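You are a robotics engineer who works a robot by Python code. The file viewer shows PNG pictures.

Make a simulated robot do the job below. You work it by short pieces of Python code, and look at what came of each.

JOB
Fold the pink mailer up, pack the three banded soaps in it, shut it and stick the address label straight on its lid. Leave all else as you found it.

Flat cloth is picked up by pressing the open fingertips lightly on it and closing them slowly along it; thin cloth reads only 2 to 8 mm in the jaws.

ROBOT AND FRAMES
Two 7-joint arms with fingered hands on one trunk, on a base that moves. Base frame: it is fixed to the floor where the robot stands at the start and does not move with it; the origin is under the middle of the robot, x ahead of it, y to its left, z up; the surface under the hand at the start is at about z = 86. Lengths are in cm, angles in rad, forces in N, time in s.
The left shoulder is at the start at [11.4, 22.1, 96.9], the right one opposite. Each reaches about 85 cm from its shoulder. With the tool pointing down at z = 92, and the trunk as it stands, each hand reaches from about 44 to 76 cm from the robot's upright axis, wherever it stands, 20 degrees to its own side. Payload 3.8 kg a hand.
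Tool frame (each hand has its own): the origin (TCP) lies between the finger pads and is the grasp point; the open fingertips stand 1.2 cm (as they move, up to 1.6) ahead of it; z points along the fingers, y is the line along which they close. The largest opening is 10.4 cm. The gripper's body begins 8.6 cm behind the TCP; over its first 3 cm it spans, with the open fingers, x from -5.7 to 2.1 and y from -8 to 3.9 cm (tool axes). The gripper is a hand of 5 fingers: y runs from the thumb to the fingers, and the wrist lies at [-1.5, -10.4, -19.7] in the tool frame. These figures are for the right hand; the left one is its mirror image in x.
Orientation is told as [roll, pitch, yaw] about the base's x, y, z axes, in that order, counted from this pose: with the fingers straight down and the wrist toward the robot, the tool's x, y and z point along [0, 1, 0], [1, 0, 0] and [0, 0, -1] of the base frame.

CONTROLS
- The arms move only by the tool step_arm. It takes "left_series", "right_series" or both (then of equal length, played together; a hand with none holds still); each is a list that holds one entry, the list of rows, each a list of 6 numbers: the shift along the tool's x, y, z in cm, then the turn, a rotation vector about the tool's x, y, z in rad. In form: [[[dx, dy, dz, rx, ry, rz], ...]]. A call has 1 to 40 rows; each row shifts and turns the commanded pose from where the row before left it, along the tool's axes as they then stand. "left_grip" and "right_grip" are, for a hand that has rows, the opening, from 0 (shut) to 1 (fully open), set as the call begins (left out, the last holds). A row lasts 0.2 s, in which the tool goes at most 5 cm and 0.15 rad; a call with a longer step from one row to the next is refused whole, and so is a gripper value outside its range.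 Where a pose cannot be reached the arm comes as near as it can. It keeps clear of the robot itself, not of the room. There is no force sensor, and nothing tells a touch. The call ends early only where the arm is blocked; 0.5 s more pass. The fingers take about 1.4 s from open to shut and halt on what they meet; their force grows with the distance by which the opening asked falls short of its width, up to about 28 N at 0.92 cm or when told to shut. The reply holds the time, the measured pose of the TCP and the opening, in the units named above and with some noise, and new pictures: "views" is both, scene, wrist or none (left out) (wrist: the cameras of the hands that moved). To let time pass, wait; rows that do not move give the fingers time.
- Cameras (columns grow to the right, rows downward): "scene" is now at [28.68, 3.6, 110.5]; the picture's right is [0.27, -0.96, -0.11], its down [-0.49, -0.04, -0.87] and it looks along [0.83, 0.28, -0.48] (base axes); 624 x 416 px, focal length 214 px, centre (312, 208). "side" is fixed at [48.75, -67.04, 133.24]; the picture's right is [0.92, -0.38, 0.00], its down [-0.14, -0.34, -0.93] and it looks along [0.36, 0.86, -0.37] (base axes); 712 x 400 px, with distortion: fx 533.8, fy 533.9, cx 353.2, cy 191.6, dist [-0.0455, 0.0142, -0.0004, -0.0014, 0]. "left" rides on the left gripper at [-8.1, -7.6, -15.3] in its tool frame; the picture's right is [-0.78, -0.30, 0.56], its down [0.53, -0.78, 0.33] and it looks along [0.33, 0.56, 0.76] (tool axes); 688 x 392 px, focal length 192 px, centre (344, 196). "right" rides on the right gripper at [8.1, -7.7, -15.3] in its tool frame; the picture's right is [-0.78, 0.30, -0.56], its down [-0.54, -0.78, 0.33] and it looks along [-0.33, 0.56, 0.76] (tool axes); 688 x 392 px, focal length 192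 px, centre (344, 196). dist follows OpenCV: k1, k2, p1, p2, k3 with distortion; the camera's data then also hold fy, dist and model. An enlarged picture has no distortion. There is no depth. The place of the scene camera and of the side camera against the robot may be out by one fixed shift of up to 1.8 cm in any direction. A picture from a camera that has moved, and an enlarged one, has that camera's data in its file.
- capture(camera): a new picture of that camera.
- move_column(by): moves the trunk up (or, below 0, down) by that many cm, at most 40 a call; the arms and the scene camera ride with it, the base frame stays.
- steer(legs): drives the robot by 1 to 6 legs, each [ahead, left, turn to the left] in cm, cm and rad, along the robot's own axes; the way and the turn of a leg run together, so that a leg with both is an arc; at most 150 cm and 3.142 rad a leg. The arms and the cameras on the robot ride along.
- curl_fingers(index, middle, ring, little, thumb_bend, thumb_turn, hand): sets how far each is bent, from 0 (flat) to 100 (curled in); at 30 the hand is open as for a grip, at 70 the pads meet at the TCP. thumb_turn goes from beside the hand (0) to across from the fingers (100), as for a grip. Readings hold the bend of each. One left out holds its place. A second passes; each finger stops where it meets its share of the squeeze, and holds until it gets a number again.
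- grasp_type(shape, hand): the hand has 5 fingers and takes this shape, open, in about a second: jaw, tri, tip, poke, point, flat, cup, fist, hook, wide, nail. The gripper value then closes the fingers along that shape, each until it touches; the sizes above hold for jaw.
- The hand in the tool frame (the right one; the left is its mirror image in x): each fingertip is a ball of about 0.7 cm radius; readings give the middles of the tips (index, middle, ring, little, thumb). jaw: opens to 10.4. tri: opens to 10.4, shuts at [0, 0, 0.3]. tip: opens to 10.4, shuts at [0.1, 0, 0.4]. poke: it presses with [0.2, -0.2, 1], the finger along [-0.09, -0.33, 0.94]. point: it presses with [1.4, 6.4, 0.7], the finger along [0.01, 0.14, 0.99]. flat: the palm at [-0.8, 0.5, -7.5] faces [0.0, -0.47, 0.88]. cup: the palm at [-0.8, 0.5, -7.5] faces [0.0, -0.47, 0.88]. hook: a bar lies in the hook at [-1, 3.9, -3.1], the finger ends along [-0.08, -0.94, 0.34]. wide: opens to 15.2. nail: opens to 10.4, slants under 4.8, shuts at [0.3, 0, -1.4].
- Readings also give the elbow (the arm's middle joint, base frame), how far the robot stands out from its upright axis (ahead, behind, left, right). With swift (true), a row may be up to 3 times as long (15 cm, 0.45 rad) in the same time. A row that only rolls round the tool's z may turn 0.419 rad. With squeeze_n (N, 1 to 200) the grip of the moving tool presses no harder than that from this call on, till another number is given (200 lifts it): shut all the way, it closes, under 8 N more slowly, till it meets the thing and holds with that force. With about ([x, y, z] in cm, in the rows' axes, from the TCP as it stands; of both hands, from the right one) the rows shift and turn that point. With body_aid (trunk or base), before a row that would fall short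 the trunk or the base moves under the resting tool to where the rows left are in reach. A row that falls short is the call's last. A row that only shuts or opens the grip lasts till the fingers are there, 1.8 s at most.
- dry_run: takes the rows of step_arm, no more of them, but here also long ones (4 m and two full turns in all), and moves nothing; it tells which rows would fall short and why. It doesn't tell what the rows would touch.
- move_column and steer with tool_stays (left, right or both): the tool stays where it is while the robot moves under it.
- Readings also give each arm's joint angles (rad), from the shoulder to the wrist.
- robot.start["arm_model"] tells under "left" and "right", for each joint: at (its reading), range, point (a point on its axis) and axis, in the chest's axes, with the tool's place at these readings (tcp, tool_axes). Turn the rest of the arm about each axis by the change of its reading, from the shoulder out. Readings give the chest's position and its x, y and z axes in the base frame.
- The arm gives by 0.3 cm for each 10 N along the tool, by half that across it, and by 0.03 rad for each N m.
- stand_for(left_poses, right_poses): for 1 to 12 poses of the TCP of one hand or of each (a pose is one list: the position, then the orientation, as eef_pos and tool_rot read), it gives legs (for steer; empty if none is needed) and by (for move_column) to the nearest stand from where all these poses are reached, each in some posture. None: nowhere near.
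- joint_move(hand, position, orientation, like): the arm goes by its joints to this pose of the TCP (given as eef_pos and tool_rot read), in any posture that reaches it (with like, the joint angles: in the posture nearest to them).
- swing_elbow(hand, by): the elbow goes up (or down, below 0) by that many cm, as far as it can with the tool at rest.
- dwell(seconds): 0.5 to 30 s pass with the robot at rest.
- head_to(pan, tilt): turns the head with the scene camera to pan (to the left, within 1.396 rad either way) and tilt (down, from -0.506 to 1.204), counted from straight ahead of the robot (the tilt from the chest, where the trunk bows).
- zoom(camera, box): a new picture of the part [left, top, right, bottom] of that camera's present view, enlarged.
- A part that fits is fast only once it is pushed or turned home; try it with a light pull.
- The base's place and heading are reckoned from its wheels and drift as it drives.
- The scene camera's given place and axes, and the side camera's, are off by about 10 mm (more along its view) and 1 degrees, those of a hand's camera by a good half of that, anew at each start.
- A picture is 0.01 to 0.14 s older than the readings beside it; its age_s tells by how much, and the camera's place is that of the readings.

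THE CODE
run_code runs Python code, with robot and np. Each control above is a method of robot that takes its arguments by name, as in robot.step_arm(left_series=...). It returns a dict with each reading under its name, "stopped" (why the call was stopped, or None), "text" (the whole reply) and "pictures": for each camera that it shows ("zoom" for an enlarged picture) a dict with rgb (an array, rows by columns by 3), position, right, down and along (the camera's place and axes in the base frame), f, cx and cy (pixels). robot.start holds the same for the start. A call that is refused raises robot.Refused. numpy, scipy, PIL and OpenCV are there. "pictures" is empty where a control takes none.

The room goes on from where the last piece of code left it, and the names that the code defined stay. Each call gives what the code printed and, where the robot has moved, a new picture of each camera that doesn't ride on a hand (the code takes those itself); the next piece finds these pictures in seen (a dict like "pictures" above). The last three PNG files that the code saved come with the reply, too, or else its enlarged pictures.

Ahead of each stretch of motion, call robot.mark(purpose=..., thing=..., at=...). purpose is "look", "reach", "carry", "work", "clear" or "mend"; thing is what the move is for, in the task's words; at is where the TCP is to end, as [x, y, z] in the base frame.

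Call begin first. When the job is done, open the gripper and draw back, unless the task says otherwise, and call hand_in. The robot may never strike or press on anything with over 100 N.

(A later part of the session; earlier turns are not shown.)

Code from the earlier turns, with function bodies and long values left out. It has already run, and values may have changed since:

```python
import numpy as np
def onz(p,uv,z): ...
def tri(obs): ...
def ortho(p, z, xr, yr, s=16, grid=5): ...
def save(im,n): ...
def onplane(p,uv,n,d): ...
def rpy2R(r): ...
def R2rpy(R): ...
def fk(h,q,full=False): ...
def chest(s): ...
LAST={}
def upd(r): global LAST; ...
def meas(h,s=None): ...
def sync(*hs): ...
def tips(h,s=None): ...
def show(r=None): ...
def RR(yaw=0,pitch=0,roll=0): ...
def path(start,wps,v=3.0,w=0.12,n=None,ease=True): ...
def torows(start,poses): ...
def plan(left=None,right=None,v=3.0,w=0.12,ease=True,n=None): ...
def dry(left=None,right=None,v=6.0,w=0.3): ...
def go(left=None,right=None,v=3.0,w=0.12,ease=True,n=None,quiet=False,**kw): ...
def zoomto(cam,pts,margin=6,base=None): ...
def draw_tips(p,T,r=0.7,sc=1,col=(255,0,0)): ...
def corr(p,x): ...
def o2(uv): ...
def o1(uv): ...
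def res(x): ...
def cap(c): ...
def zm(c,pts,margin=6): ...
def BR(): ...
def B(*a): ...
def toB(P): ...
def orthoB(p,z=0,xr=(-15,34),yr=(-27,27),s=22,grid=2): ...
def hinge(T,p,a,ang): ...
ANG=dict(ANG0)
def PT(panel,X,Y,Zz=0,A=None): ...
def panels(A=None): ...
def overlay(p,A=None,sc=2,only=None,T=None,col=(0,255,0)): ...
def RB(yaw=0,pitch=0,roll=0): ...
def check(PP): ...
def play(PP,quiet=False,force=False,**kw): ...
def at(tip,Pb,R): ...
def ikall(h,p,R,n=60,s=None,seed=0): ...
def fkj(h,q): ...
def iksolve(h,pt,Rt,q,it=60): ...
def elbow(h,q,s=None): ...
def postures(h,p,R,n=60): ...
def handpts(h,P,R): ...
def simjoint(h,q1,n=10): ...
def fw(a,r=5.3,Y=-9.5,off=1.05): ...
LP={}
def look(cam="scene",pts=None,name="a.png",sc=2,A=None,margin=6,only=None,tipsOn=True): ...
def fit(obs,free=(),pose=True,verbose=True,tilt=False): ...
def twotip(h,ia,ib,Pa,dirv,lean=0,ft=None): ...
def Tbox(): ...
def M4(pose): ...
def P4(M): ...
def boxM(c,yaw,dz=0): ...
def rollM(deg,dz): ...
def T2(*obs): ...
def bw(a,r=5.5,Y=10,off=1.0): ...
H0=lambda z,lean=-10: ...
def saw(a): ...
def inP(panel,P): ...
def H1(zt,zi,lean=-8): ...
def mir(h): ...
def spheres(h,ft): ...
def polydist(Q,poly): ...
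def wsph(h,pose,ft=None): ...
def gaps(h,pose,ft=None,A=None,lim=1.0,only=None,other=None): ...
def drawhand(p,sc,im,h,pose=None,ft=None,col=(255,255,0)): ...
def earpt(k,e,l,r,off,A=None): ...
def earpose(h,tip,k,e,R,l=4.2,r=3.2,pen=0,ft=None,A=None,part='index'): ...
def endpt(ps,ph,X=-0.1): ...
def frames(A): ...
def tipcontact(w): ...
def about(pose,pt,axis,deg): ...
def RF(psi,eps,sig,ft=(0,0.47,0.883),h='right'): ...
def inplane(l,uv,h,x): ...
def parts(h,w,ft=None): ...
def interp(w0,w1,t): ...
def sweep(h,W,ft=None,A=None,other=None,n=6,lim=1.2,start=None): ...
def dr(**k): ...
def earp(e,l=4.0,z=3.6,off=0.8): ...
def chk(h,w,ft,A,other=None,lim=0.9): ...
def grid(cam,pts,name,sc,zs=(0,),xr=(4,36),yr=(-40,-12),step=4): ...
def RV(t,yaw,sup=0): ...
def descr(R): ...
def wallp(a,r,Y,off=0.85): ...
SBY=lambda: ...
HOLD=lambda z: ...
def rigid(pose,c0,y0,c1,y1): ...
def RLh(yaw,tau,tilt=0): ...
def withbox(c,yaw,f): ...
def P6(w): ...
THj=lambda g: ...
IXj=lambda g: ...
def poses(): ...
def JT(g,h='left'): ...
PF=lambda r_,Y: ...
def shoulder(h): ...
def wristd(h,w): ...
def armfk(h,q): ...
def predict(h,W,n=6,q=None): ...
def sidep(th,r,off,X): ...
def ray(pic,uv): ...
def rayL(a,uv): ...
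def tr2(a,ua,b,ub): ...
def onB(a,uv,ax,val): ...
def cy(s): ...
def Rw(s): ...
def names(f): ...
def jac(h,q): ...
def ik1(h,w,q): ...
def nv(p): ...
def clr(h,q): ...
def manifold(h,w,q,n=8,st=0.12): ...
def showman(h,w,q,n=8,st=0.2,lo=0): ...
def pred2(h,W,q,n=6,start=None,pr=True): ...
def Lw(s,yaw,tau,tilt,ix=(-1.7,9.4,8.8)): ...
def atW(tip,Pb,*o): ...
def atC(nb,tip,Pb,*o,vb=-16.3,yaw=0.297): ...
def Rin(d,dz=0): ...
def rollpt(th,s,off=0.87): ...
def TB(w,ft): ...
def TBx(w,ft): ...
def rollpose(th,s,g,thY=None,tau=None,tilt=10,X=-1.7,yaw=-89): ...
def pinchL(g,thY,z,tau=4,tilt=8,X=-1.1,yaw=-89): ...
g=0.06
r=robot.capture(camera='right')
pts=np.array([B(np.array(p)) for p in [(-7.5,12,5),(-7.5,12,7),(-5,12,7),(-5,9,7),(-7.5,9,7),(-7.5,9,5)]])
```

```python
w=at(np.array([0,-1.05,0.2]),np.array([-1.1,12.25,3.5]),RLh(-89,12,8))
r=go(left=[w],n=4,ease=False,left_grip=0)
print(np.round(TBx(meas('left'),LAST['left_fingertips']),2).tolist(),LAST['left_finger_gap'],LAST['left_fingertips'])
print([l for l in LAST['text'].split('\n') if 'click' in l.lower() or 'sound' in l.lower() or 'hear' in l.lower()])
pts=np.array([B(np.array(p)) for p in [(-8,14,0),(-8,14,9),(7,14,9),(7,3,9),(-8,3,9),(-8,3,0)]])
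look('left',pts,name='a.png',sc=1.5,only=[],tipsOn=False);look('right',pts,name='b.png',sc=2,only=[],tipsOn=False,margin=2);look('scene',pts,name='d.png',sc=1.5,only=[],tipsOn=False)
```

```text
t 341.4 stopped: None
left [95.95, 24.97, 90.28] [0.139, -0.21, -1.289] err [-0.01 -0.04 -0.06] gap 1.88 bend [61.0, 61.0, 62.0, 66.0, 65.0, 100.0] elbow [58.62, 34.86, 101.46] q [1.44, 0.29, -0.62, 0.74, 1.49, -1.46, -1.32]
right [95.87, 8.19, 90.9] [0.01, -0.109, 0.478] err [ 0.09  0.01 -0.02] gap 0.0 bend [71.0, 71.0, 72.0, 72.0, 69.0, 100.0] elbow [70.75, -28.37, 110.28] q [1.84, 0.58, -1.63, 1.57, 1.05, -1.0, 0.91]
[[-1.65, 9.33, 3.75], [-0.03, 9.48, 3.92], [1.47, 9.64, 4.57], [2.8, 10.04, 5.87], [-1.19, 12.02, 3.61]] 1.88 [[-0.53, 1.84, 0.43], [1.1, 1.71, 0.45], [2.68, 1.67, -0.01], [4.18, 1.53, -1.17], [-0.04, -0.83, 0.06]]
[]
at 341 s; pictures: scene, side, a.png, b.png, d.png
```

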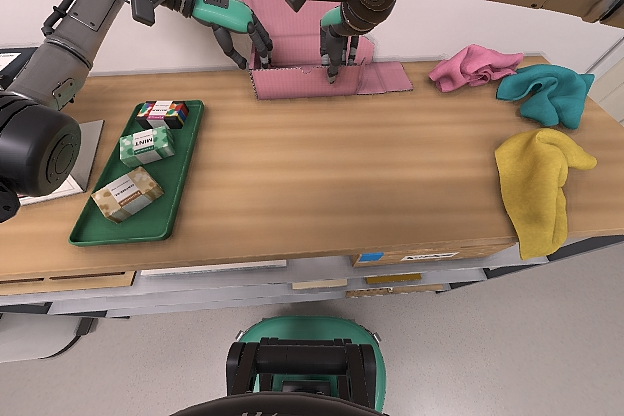

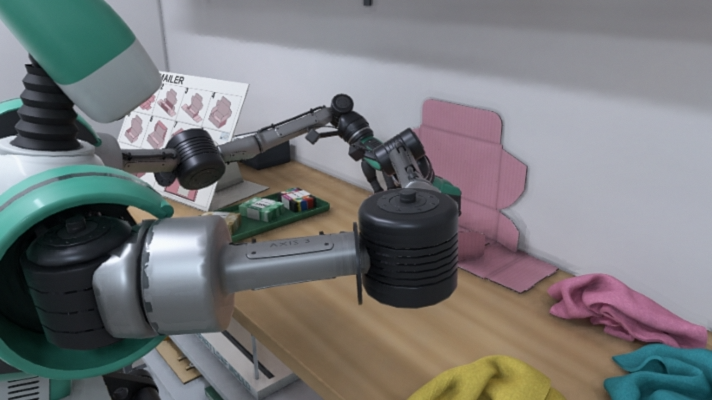

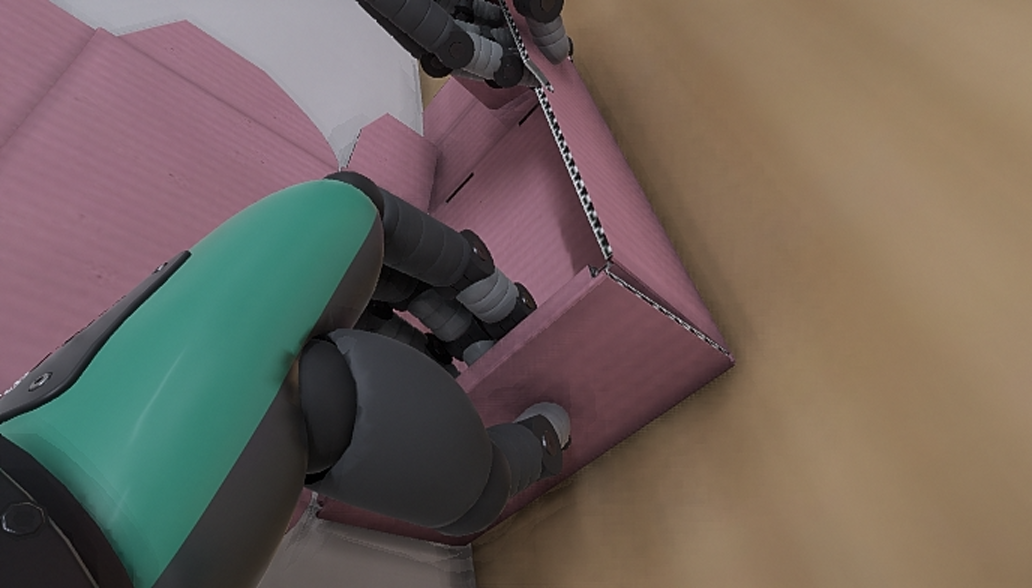

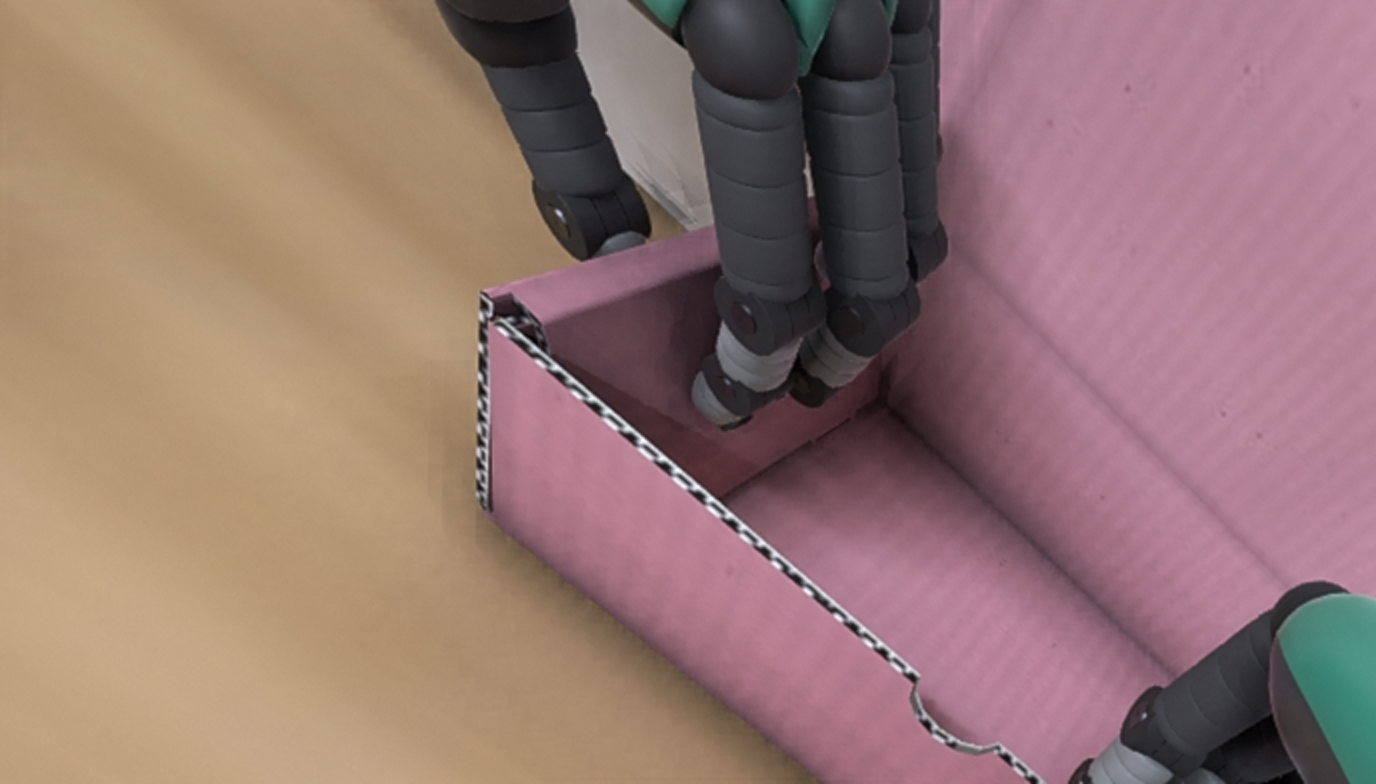

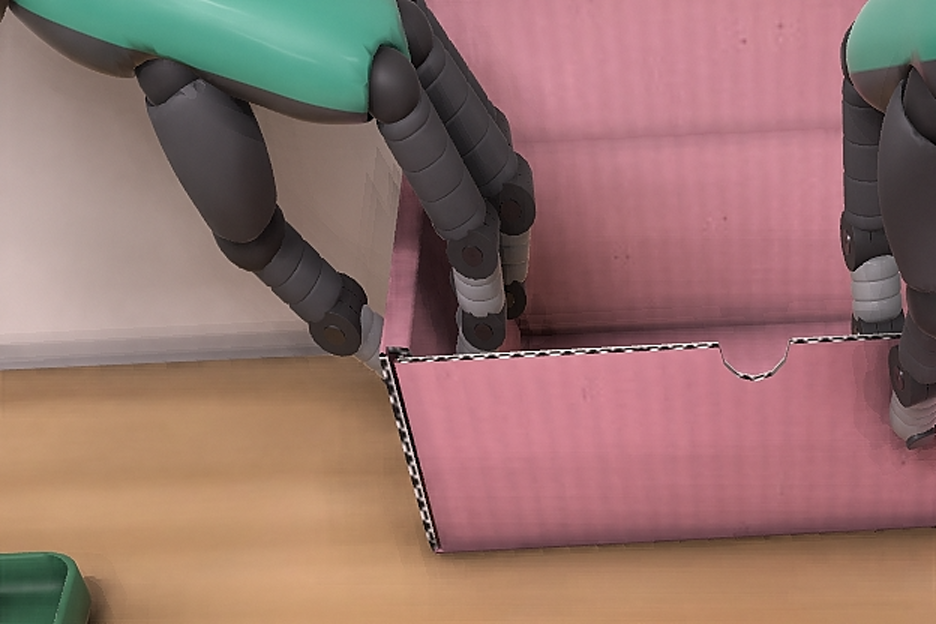

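```python
print('tab corner',onB('b',(814,445),2,0.0),onB('b',(814,445),0,2.3),'corner of floor/back wall',onB('b',(888,405),2,0))
print('outer base corner',onB('b',(485,513),2,-0.15),'outer top',onB('b',(485,294),0,-6.8),'strip a',onB('b',(510,296),0,-6.35),'strip b',onB('b',(540,320),0,-6.35),'F top',onB('b',(496,320),0,-6.7))
pts=np.array([B(np.array(p)) for p in [(-1,11,0),(-1,11,2),(6.5,11,2),(6.5,6,2),(-1,6,2),(-1,6,0)]])
look('right',pts,name='b.png',sc=2,only=['base'],tipsOn=False,margin=1)
print(LAST['text'][900:])
```

```text
tab corner [2.66 8.49 0.  ] [2.3  8.36 0.36] corner of floor/back wall [6.76 8.29 0.  ]
outer base corner [-6.48 11.26 -0.15] outer top [-6.8  11.2   6.64] strip a [-6.35 11.14  6.5 ] strip b [-6.35 10.52  6.55] F top [-6.7  11.06  6.15]
28.3]
robot x, y, heading: [30.81, -1.21, 0.223]
stands out: [74.4, 36.1, 36.0, 42.4]
chest position: [34.0, -0.58, 109.55]
chest axes: [[0.9543, 0.2134, -0.2092], [-0.2182, 0.9759, 0.0], [0.2041, 0.0457, 0.9779]]
head pan, tilt: [0.0, 0.848]
at 341 s; pictures: b.png
```

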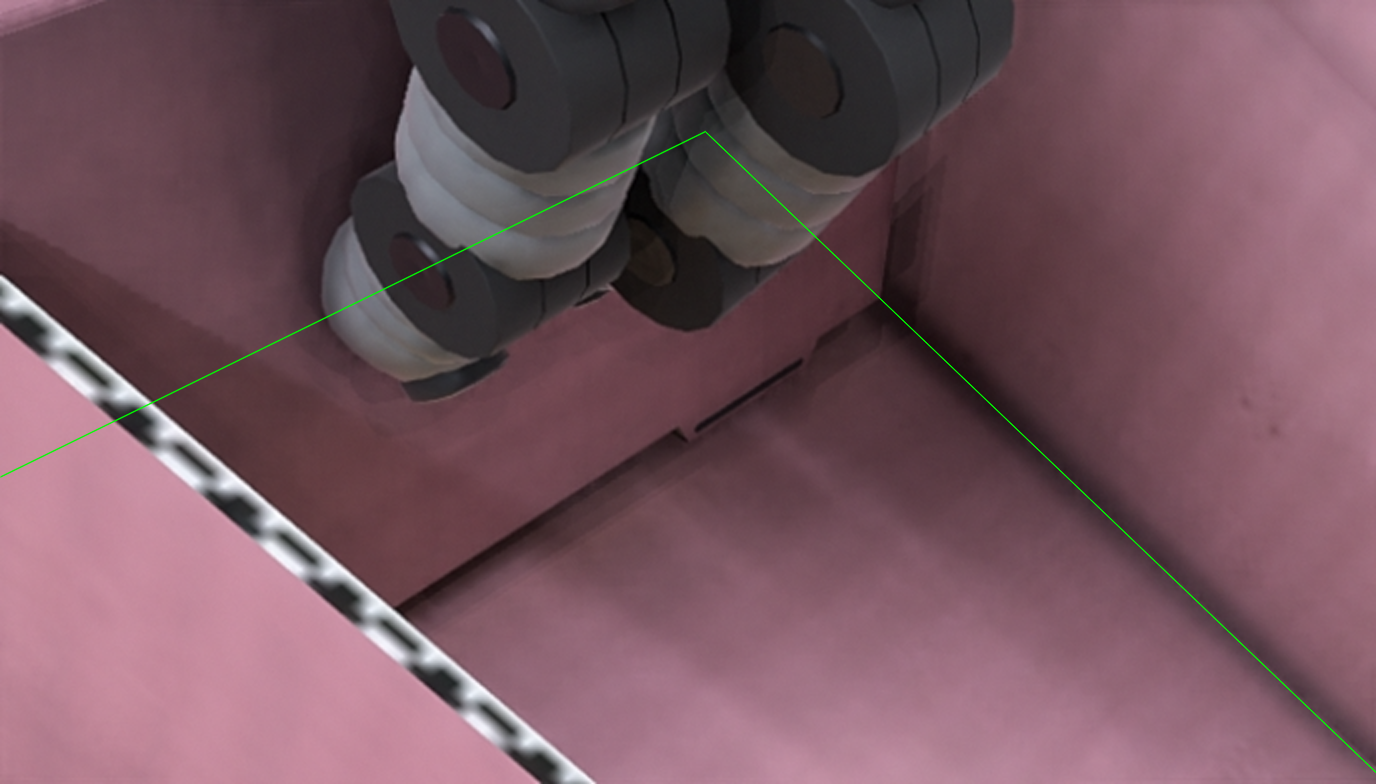

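```python
g=0.29
W=[pinchL(g,12.3,3.6,tau=9,tilt=8),pinchL(g,12.3,3.1,tau=-2,tilt=7),pinchL(g,12.3,2.15,tau=-11,tilt=7)]
for w in W: print(np.round(TBx(w,JT(g)),1).tolist())
pred2('left',W,np.array(LAST['left_joint angles']))
robot.mark(purpose='work',thing='left inner wall of the pink mailer, tabs into their slots',at=list(map(float,W[-1][0])))
r=go(left=W,v=1.2,w=0.08,ease=False,left_grip=g)
print(np.round(TBx(meas('left'),LAST['left_fingertips']),2).tolist(),LAST['left_finger_gap'])
pts=np.array([B(np.array(p)) for p in [(-8,14,0),(-8,14,9),(7,14,9),(7,3,9),(-8,3,9),(-8,3,0)]])
look('left',pts,name='a.png',sc=1.5,only=[],tipsOn=False);look('right',pts,name='b.png',sc=2,only=[],tipsOn=False,margin=2);look('scene',pts,name='d.png',sc=1.5,only=[],tipsOn=False)
```

```text
[[-1.7, 7.9, 4.2], [-0.0, 7.9, 4.4], [1.6, 7.9, 5.0], [2.8, 8.1, 6.6], [-1.1, 12.4, 3.6]]
[[-1.6, 7.8, 2.8], [0.1, 7.9, 3.0], [1.7, 7.8, 3.6], [3.0, 7.7, 5.2], [-1.1, 12.3, 3.1]]
[[-1.5, 7.9, 1.2], [0.2, 8.0, 1.4], [1.8, 7.8, 1.9], [3.1, 7.5, 3.5], [-1.1, 12.3, 2.2]]
0 el [ 66.4  14.5 102.3] wr [ 97.9   7.4 108.5] [ 1.47  0.27 -0.65  0.73  1.46 -1.46 -1.28] clr [6.3 9.  6.6 3.9] 
1 el [ 66.9  12.6 104.1] wr [ 98.1   3.6 109.9] [ 1.55  0.21 -0.76  0.67  1.34 -1.48 -1.21] clr [7.1 9.  7.8 3.9] 
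2 el [ 67.1  10.8 105. ] wr [ 98.    0.4 109.8] [ 1.59  0.15 -0.85  0.61  1.25 -1.48 -1.17] clr [8.7 9.  9.  3.9] 
t 343.1 stopped: None
left [96.19, 23.94, 88.43] [0.115, 0.191, -1.236] err [-0.22  0.08 -0.02] gap 3.03 bend [58.0, 58.0, 60.0, 60.0, 61.0, 100.0] elbow [60.93, 30.64, 104.46] q [1.58, 0.16, -0.83, 0.62, 1.24, -1.49, -1.16]
right [95.93, 7.96, 90.89] [0.007, -0.106, 0.475] err [ 0.15 -0.22 -0.03] gap 0.0 bend [71.0, 71.0, 72.0, 72.0, 69.0, 100.0] elbow [71.15, -28.58, 110.53] q [1.84, 0.58, -1.63, 1.57, 1.05, -1.0, 0.91]
[[-1.65, 8.01, 1.08], [0.03, 7.99, 1.47], [1.57, 8.22, 1.94], [2.82, 7.89, 3.23], [-1.36, 11.95, 2.05]] 3.03
at 343 s; pictures: scene, side, a.png, b.png, d.png
```

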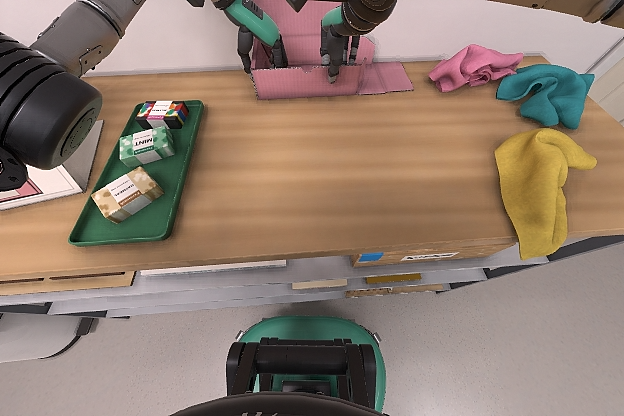

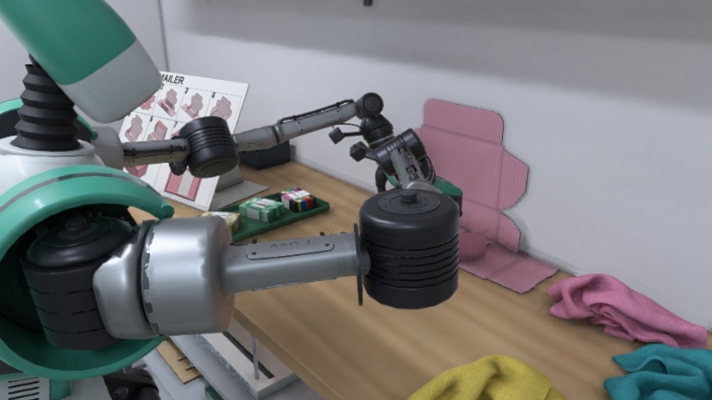

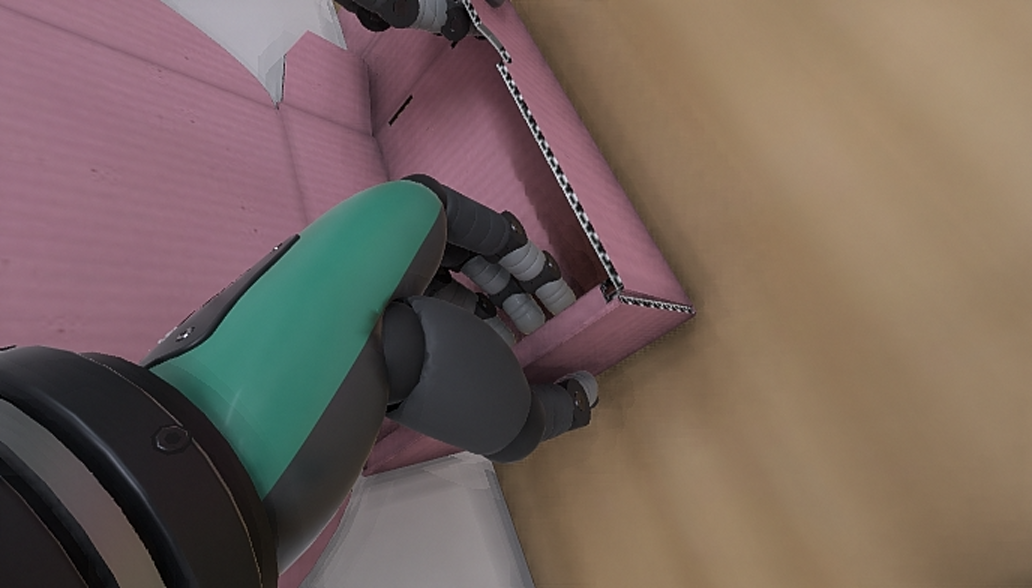

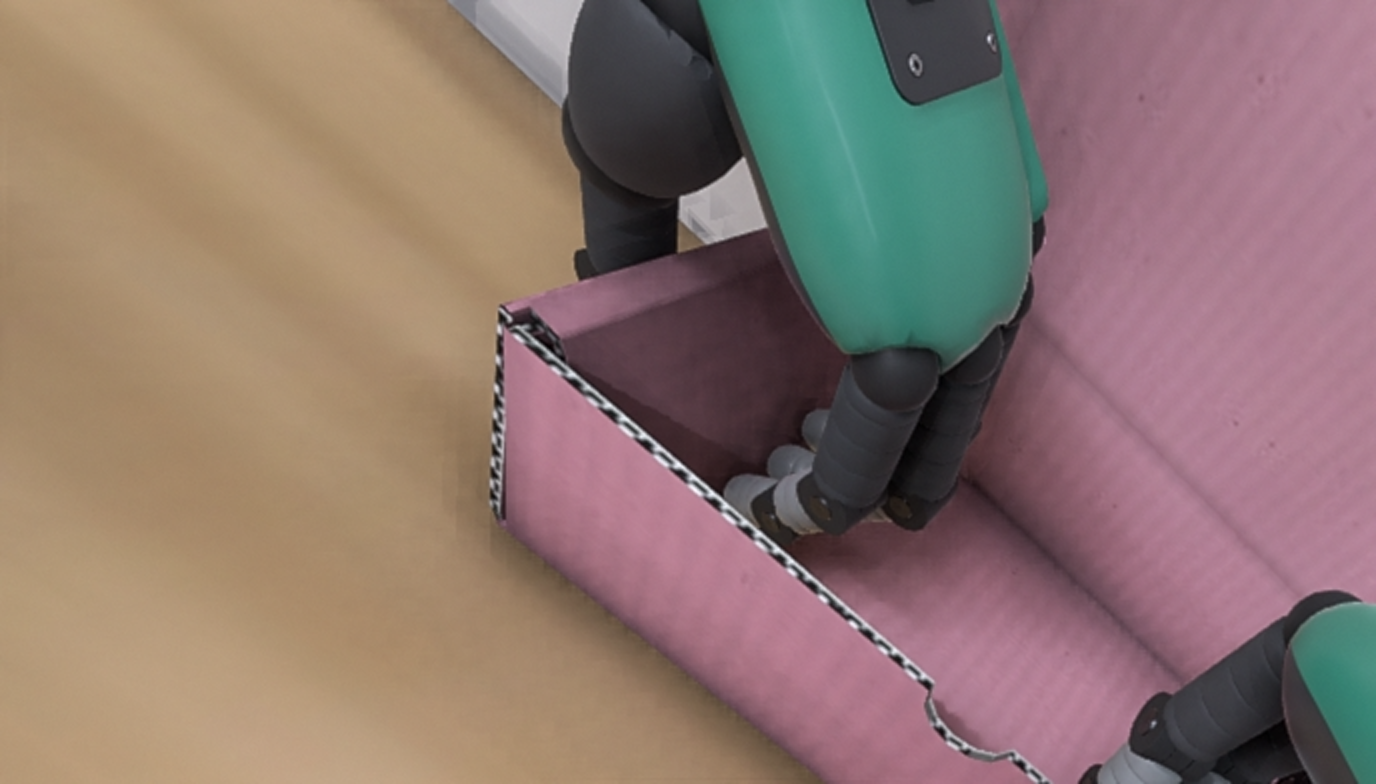

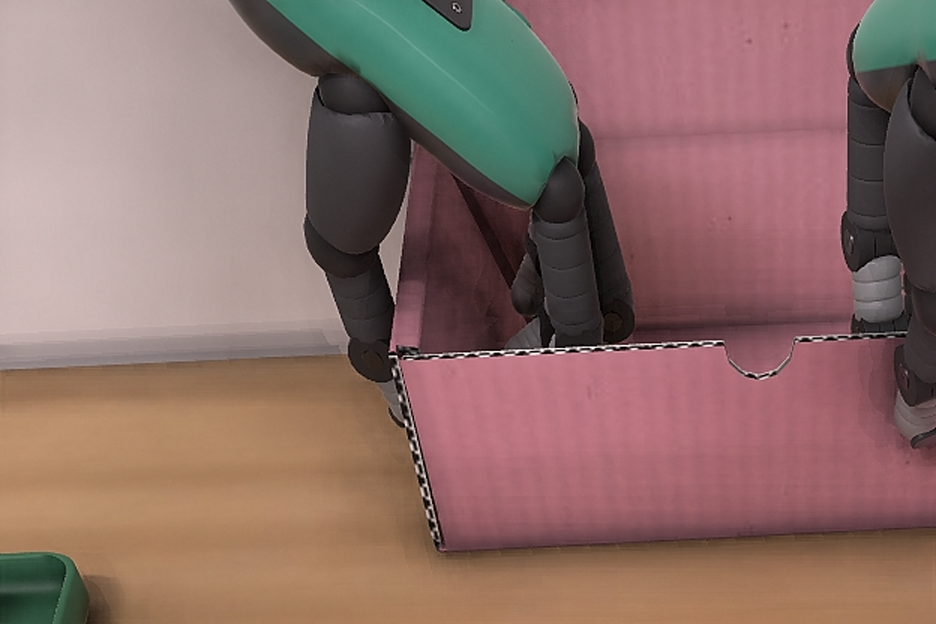

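```python
g=0.14
r=go(left=[pinchL(g,12.25,2.15,tau=-9,tilt=7)],n=2,ease=False,left_grip=g,quiet=True)
print(np.round(TBx(meas('left'),LAST['left_fingertips']),2).tolist(),LAST['left_finger_gap'])
w=at(np.array([0,-0.85,0.2]),np.array([-1.1,12.1,2.0]),RLh(-89,-6,7))
r=go(left=[w,w],n=3,ease=False,left_grip=0)
print(np.round(TBx(meas('left'),LAST['left_fingertips']),2).tolist(),LAST['left_finger_gap'])
print(len(LAST['text'].split('\n')),LAST['text'][-200:])
look('left',pts,name='a.png',sc=1.5,only=[],tipsOn=False);look('right',pts,name='b.png',sc=2,only=[],tipsOn=False,margin=2);look('scene',pts,name='d.png',sc=1.5,only=[],tipsOn=False)
```

```text
[[-1.72, 9.79, 1.56], [-0.01, 9.69, 1.74], [1.51, 9.65, 2.2], [2.96, 9.24, 3.41], [-1.29, 11.76, 2.21]] 1.96
t 345.1 stopped: None
left [95.96, 25.1, 88.38] [0.117, 0.102, -1.248] err [-0.05  0.1  -0.16] gap 1.43 bend [67.0, 66.0, 65.0, 67.0, 67.0, 100.0] elbow [59.82, 32.31, 103.6] q [1.53, 0.22, -0.78, 0.69, 1.29, -1.49, -1.2]
right [96.01, 8.0, 90.78] [0.006, -0.109, 0.475] err [ 0.23 -0.18 -0.14] gap 0.0 bend [71.0, 71.0, 72.0, 72.0, 69.0, 100.0] elbow [70.83, -28.84, 110.15] q [1.84, 0.58, -1.63, 1.57, 1.05, -1.0, 0.91]
[[-1.56, 10.07, 1.49], [0.05, 9.99, 1.77], [1.55, 10.0, 2.16], [3.04, 9.86, 3.47], [-1.09, 11.81, 2.07]] 1.43
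24 3]
stands out: [74.8, 36.1, 33.9, 42.5]
chest position: [34.03, -0.58, 109.55]
chest axes: [[0.9542, 0.2134, -0.2095], [-0.2182, 0.9759, 0.0001], [0.2045, 0.0456, 0.9778]]
head pan, tilt: [0.0, 0.848]
at 345 s; pictures: scene, side, a.png, b.png, d.png
```

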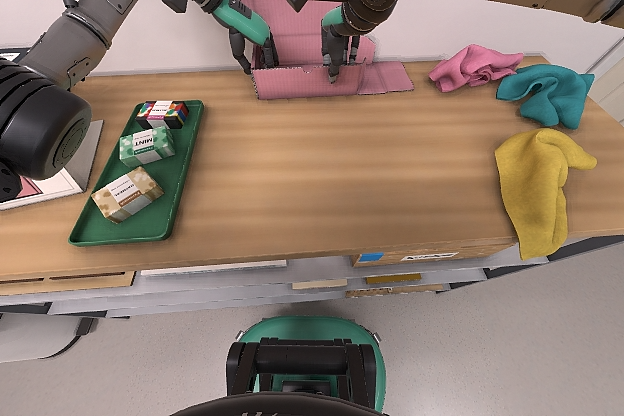

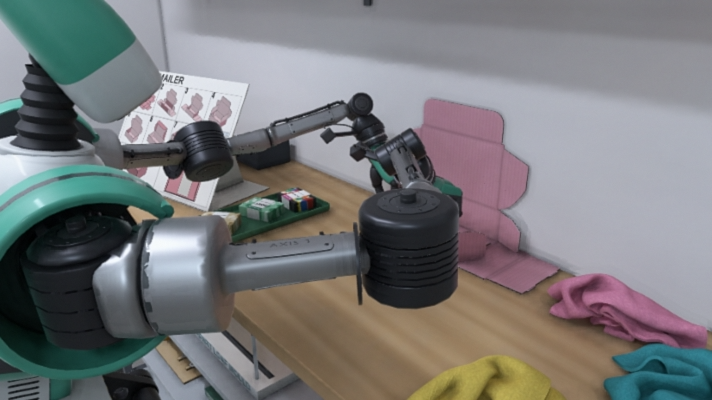

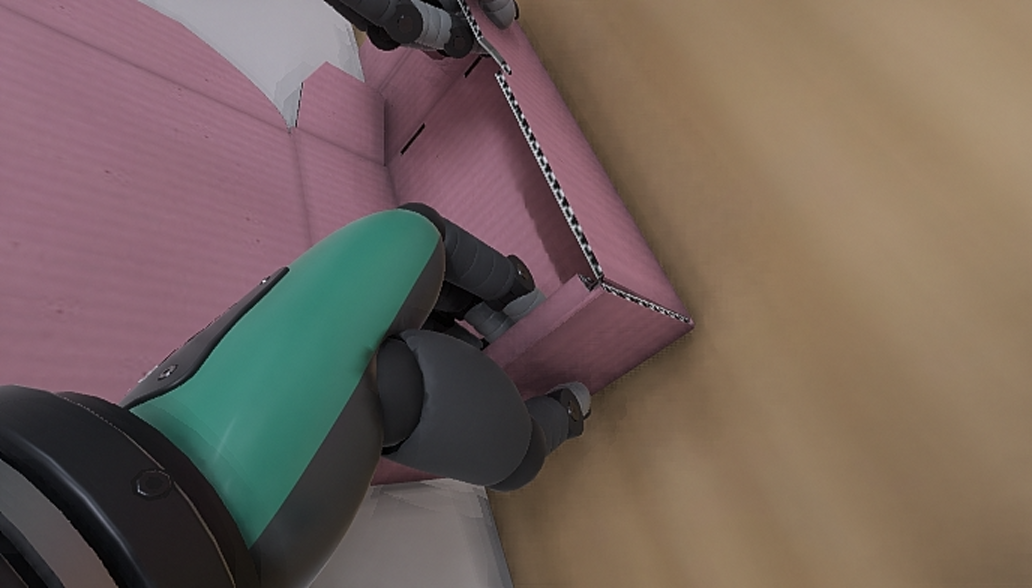

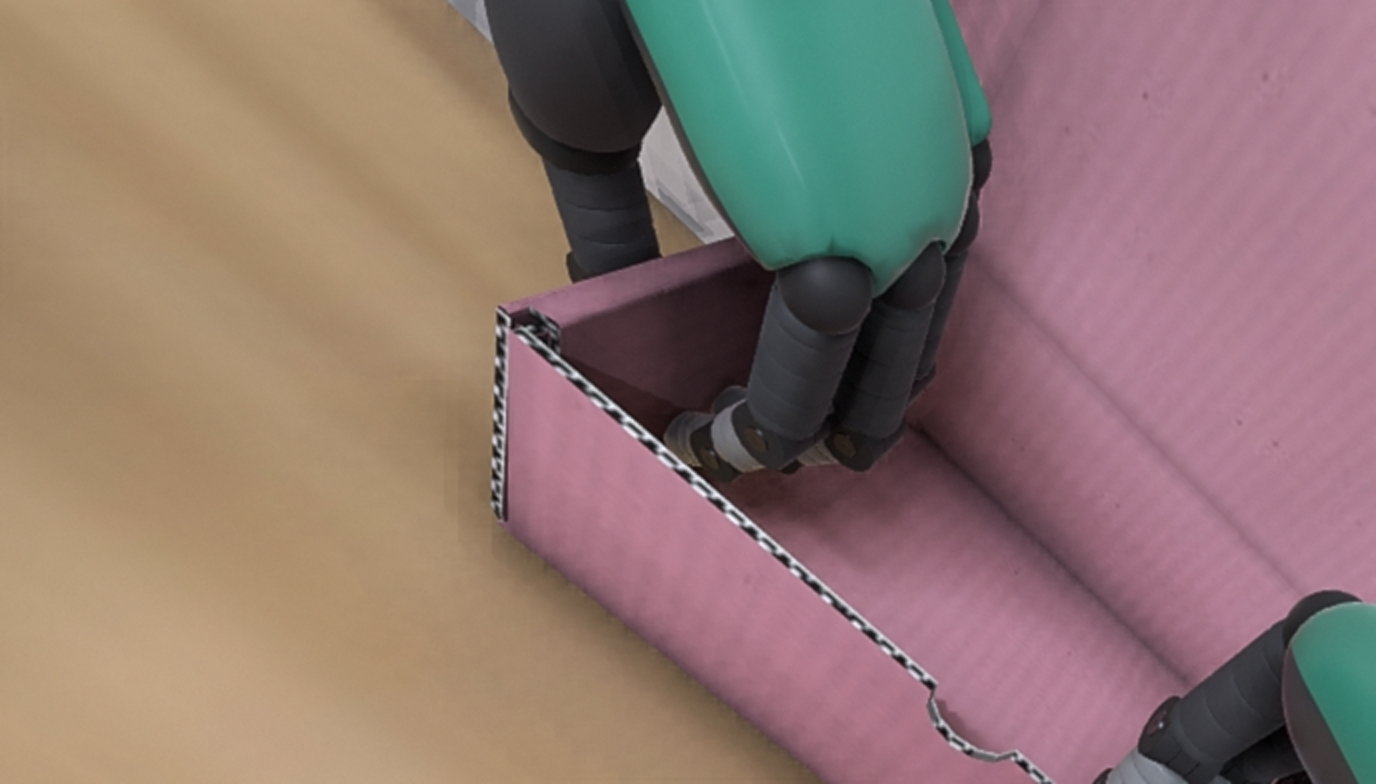

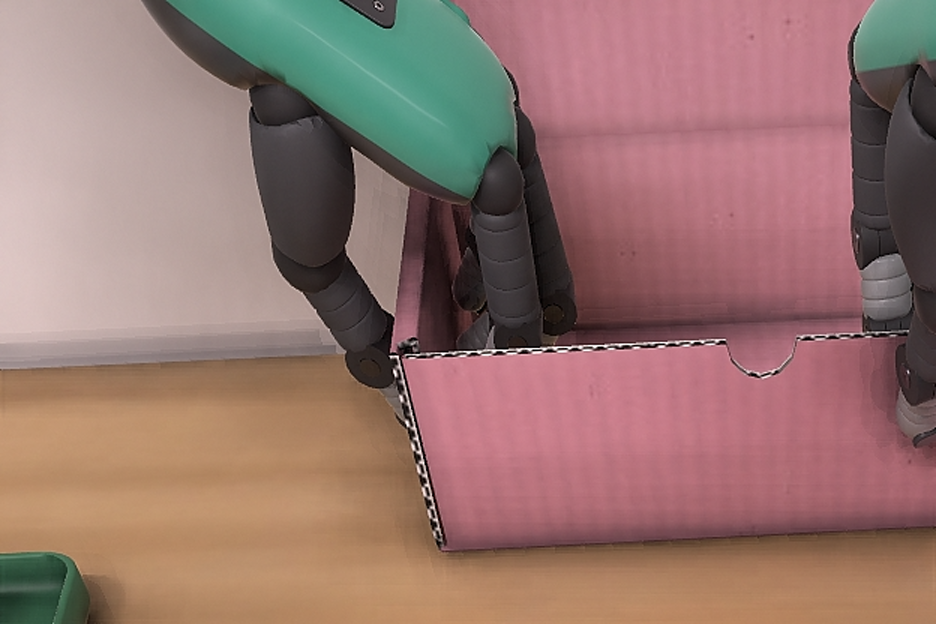

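```python
ptsT=np.array([B(np.array(p)) for p in [(-7.5,12,5),(-7.5,12,7),(-5,12,7),(-5,9,7),(-7.5,9,7),(-7.5,9,5)]])
look('right',ptsT,name='c.png',sc=1,only=[],tipsOn=False,margin=1)
w=at(np.array([0,-0.85,0.2]),np.array([-1.1,12.05,1.4]),RLh(-89,-14,7))
r=go(left=[w],n=4,ease=False)
print(np.round(TBx(meas('left'),LAST['left_fingertips']),2).tolist(),LAST['left_finger_gap'])
print(len(LAST['text'].split('\n')),[k for k in r.keys() if k not in LAST or 'click' in k or 'hear' in k], r['text'][:100])
look('right',ptsT,name='b.png',sc=1,only=[],tipsOn=False,margin=1);look('scene',pts,name='d.png',sc=1.5,only=[],tipsOn=False)
```

```text
t 346.4 stopped: None
left [95.84, 24.8, 88.34] [0.126, 0.234, -1.232] err [-0.2  -0.15  0.52] gap 1.32 bend [68.0, 67.0, 67.0, 67.0, 67.0, 100.0] elbow [60.66, 30.91, 104.78] q [1.58, 0.17, -0.85, 0.64, 1.21, -1.51, -1.16]
right [95.92, 7.92, 90.83] [0.006, -0.109, 0.475] err [ 0.14 -0.26 -0.09] gap 0.0 bend [71.0, 71.0, 72.0, 72.0, 69.0, 100.0] elbow [70.83, -28.84, 110.15] q [1.84, 0.58, -1.63, 1.56, 1.05, -1.0, 0.91]
[[-1.78, 9.98, 1.24], [-0.08, 9.87, 1.58], [1.57, 9.84, 2.14], [2.86, 9.48, 3.24], [-1.28, 11.85, 1.98]] 1.32
24 [] time: 346.4
left_eef_pos: [95.84, 24.8, 88.34]
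left_tool_rot: [0.126, 0.234, -1.232]
left_finger_gap
at 346 s; pictures: scene, side, c.png, b.png, d.png
```

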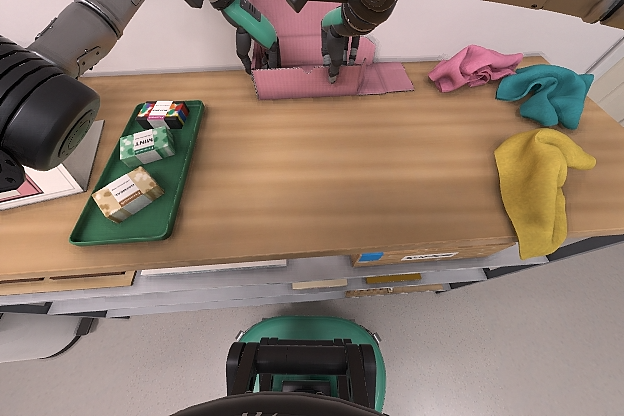

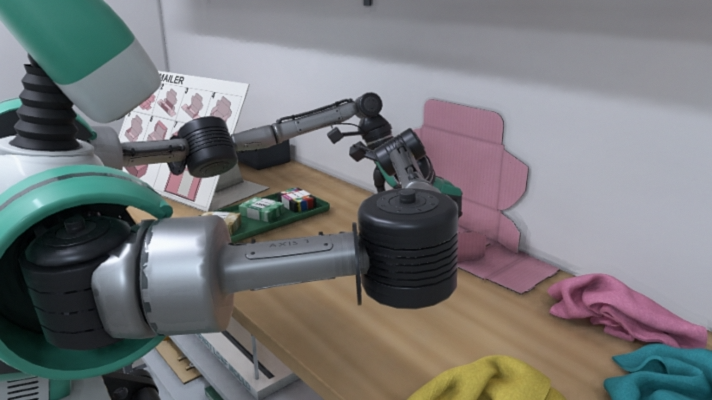

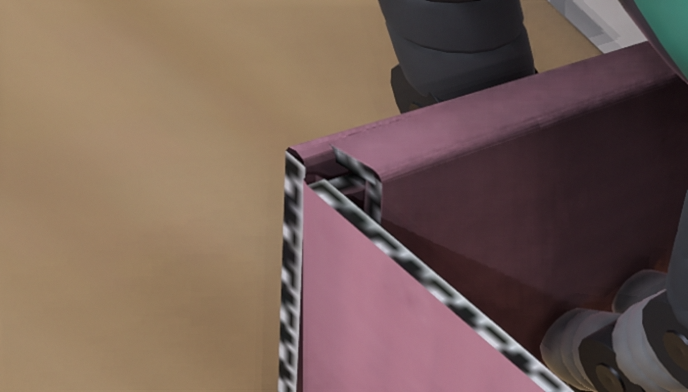

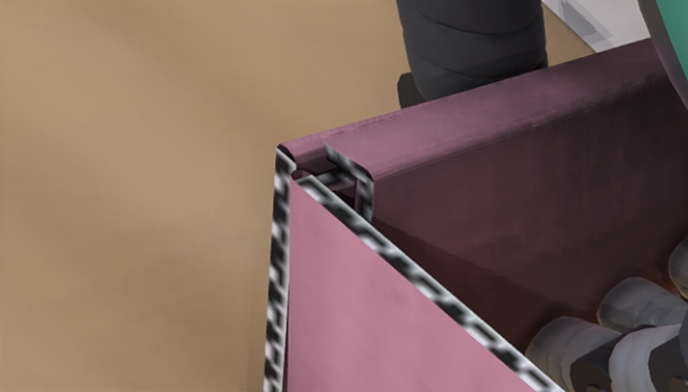

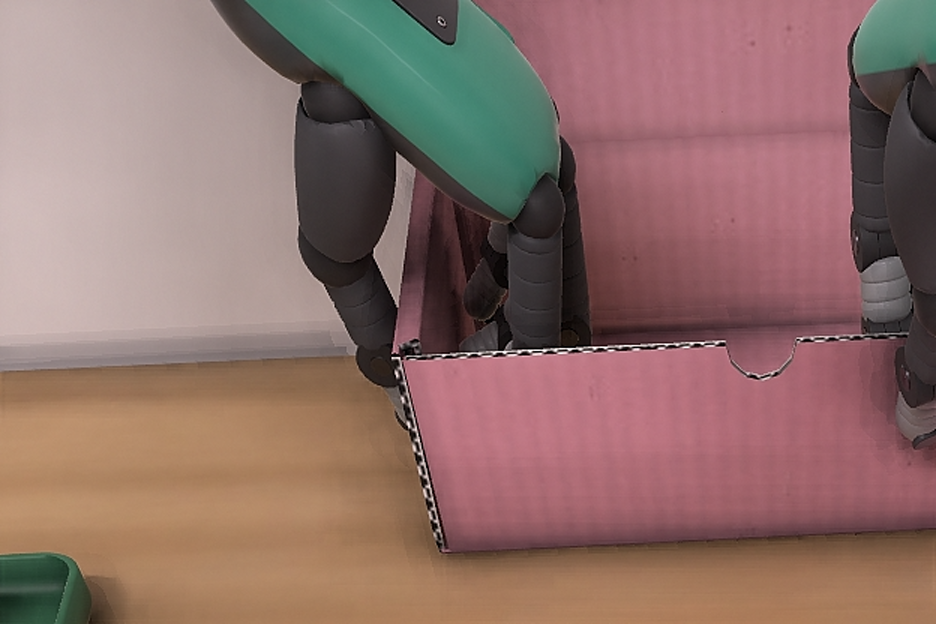

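```python
w=at(np.array([0,-0.85,0.2]),np.array([-1.1,12.1,0.7]),RLh(-89,-17,7))
r=go(left=[w],n=3,ease=False)
print(np.round(TBx(meas('left'),LAST['left_fingertips']),2).tolist(),LAST['left_finger_gap'],len(LAST['text'].split('\n')))
look('right',ptsT,name='b.png',sc=1,only=[],tipsOn=False,margin=1);look('left',ptsT,name='a.png',sc=1,only=[],tipsOn=False,margin=1)
pts2=np.array([B(np.array(p)) for p in [(-1,11,0),(-1,11,2),(6.5,11,2),(6.5,6,2),(-1,6,2),(-1,6,0)]])
look('right',pts2,name='c.png',sc=2,only=[],tipsOn=False,margin=1)
```

```text
t 347.2 stopped: None
left [95.93, 24.72, 88.24] [0.135, 0.283, -1.226] err [-0.1  -0.28  1.16] gap 1.35 bend [69.0, 68.0, 68.0, 67.0, 67.0, 100.0] elbow [61.09, 29.94, 105.07] q [1.59, 0.14, -0.87, 0.62, 1.18, -1.51, -1.15]
right [95.7, 7.97, 90.87] [0.009, -0.111, 0.475] err [-0.08 -0.21 -0.05] gap 0.0 bend [71.0, 71.0, 72.0, 72.0, 69.0, 100.0] elbow [71.32, -28.56, 110.11] q [1.84, 0.58, -1.63, 1.56, 1.05, -1.0, 0.91]
[[-1.64, 10.01, 1.32], [-0.11, 9.97, 1.39], [1.69, 9.88, 1.98], [2.92, 9.33, 3.08], [-1.25, 11.78, 1.95]] 1.35 24
at 347 s; pictures: scene, side, b.png, a.png, c.png
```

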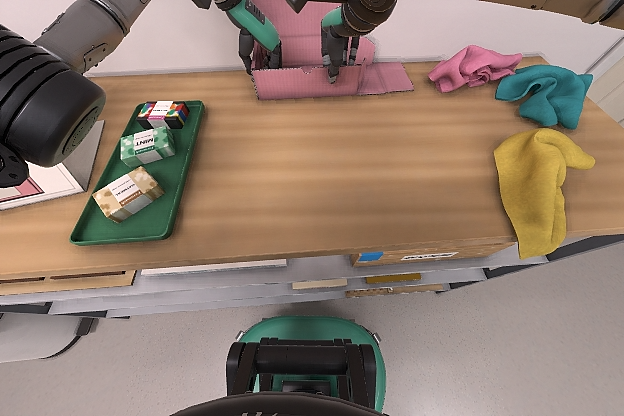

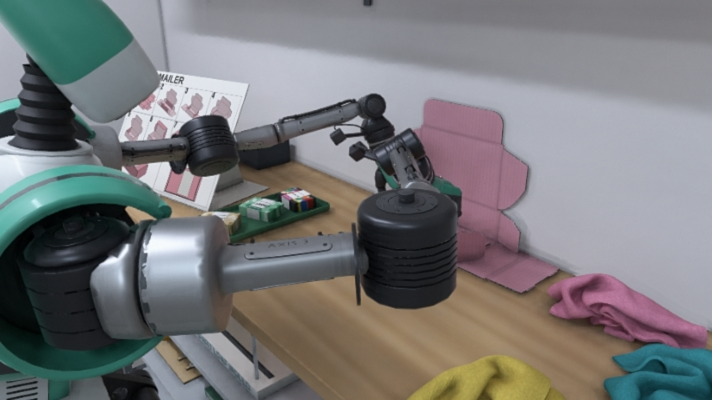

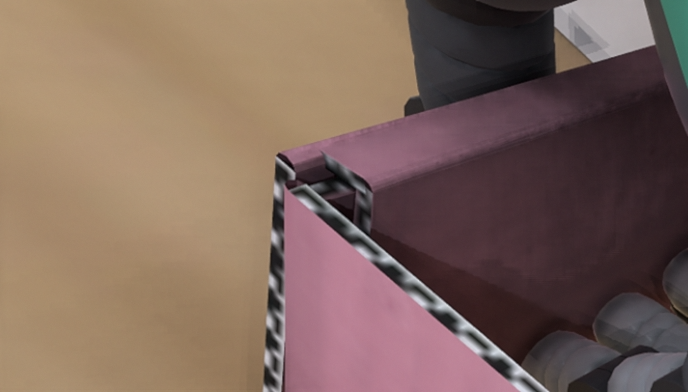

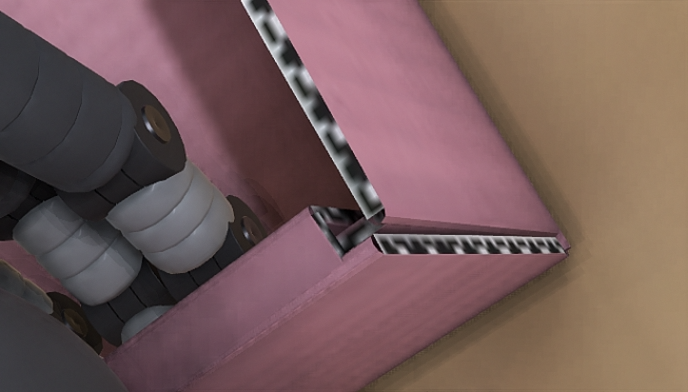

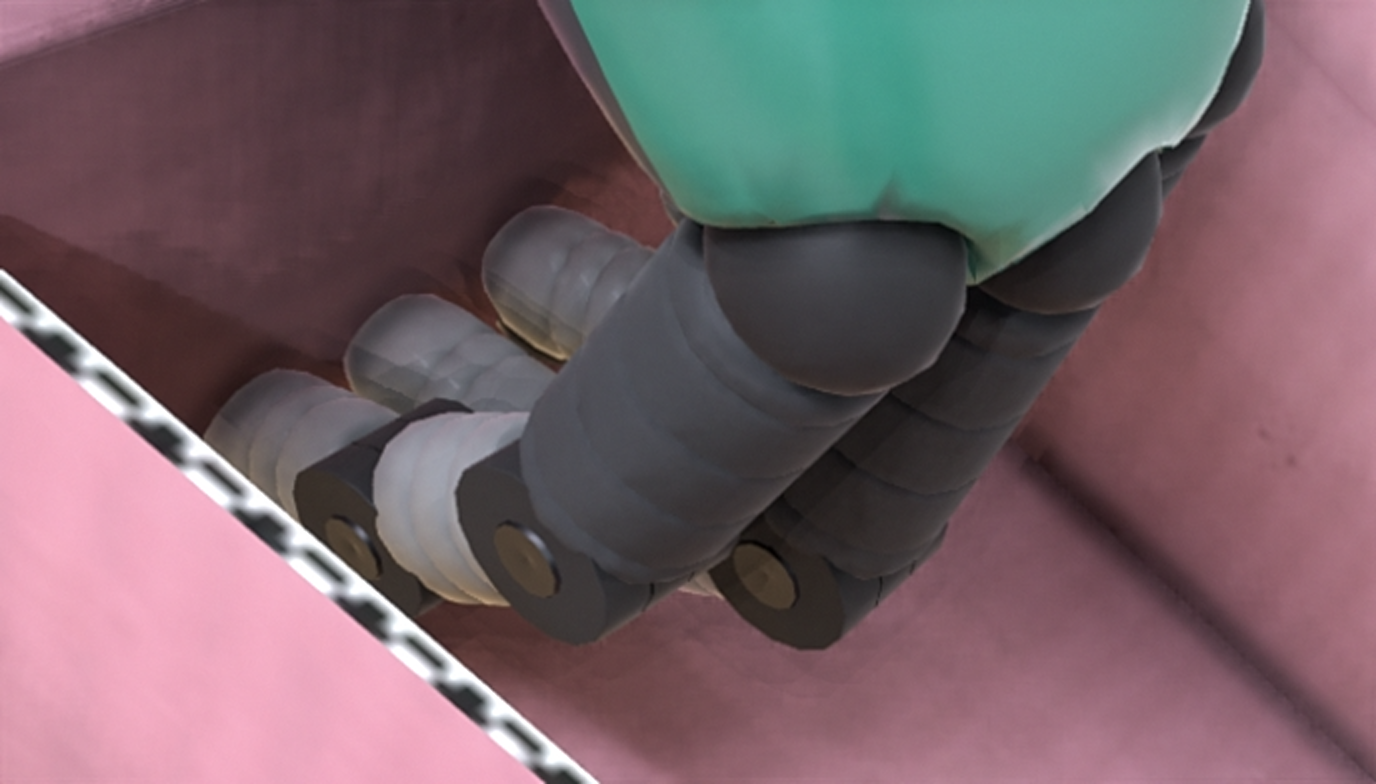

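```python
ptsC=np.array([B(np.array(p)) for p in [(-6.6,11.8,5.3),(-6.6,11.8,7.1),(-6.6,9.7,7.1),(-6.6,9.7,5.3)]])
look('right',ptsC,name='b.png',sc=2,only=[],tipsOn=False,margin=0.3);look('scene',ptsC,name='d.png',sc=1.5,only=[],tipsOn=False,margin=0.3);look('left',ptsC,name='a.png',sc=1.5,only=[],tipsOn=False,margin=0.3)
for k in 'abd': print(k,np.round(toB(np.array(LP[k][0]['position'])),1),LP[k][0]['f'])
```

```text
a [-11.5  14.4  17.8] 2591.6
b [-17.    1.3  19.3] 1747.8
d [-52.2   1.9  29.9] 3422.8
at 347 s; pictures: b.png, d.png, a.png
```

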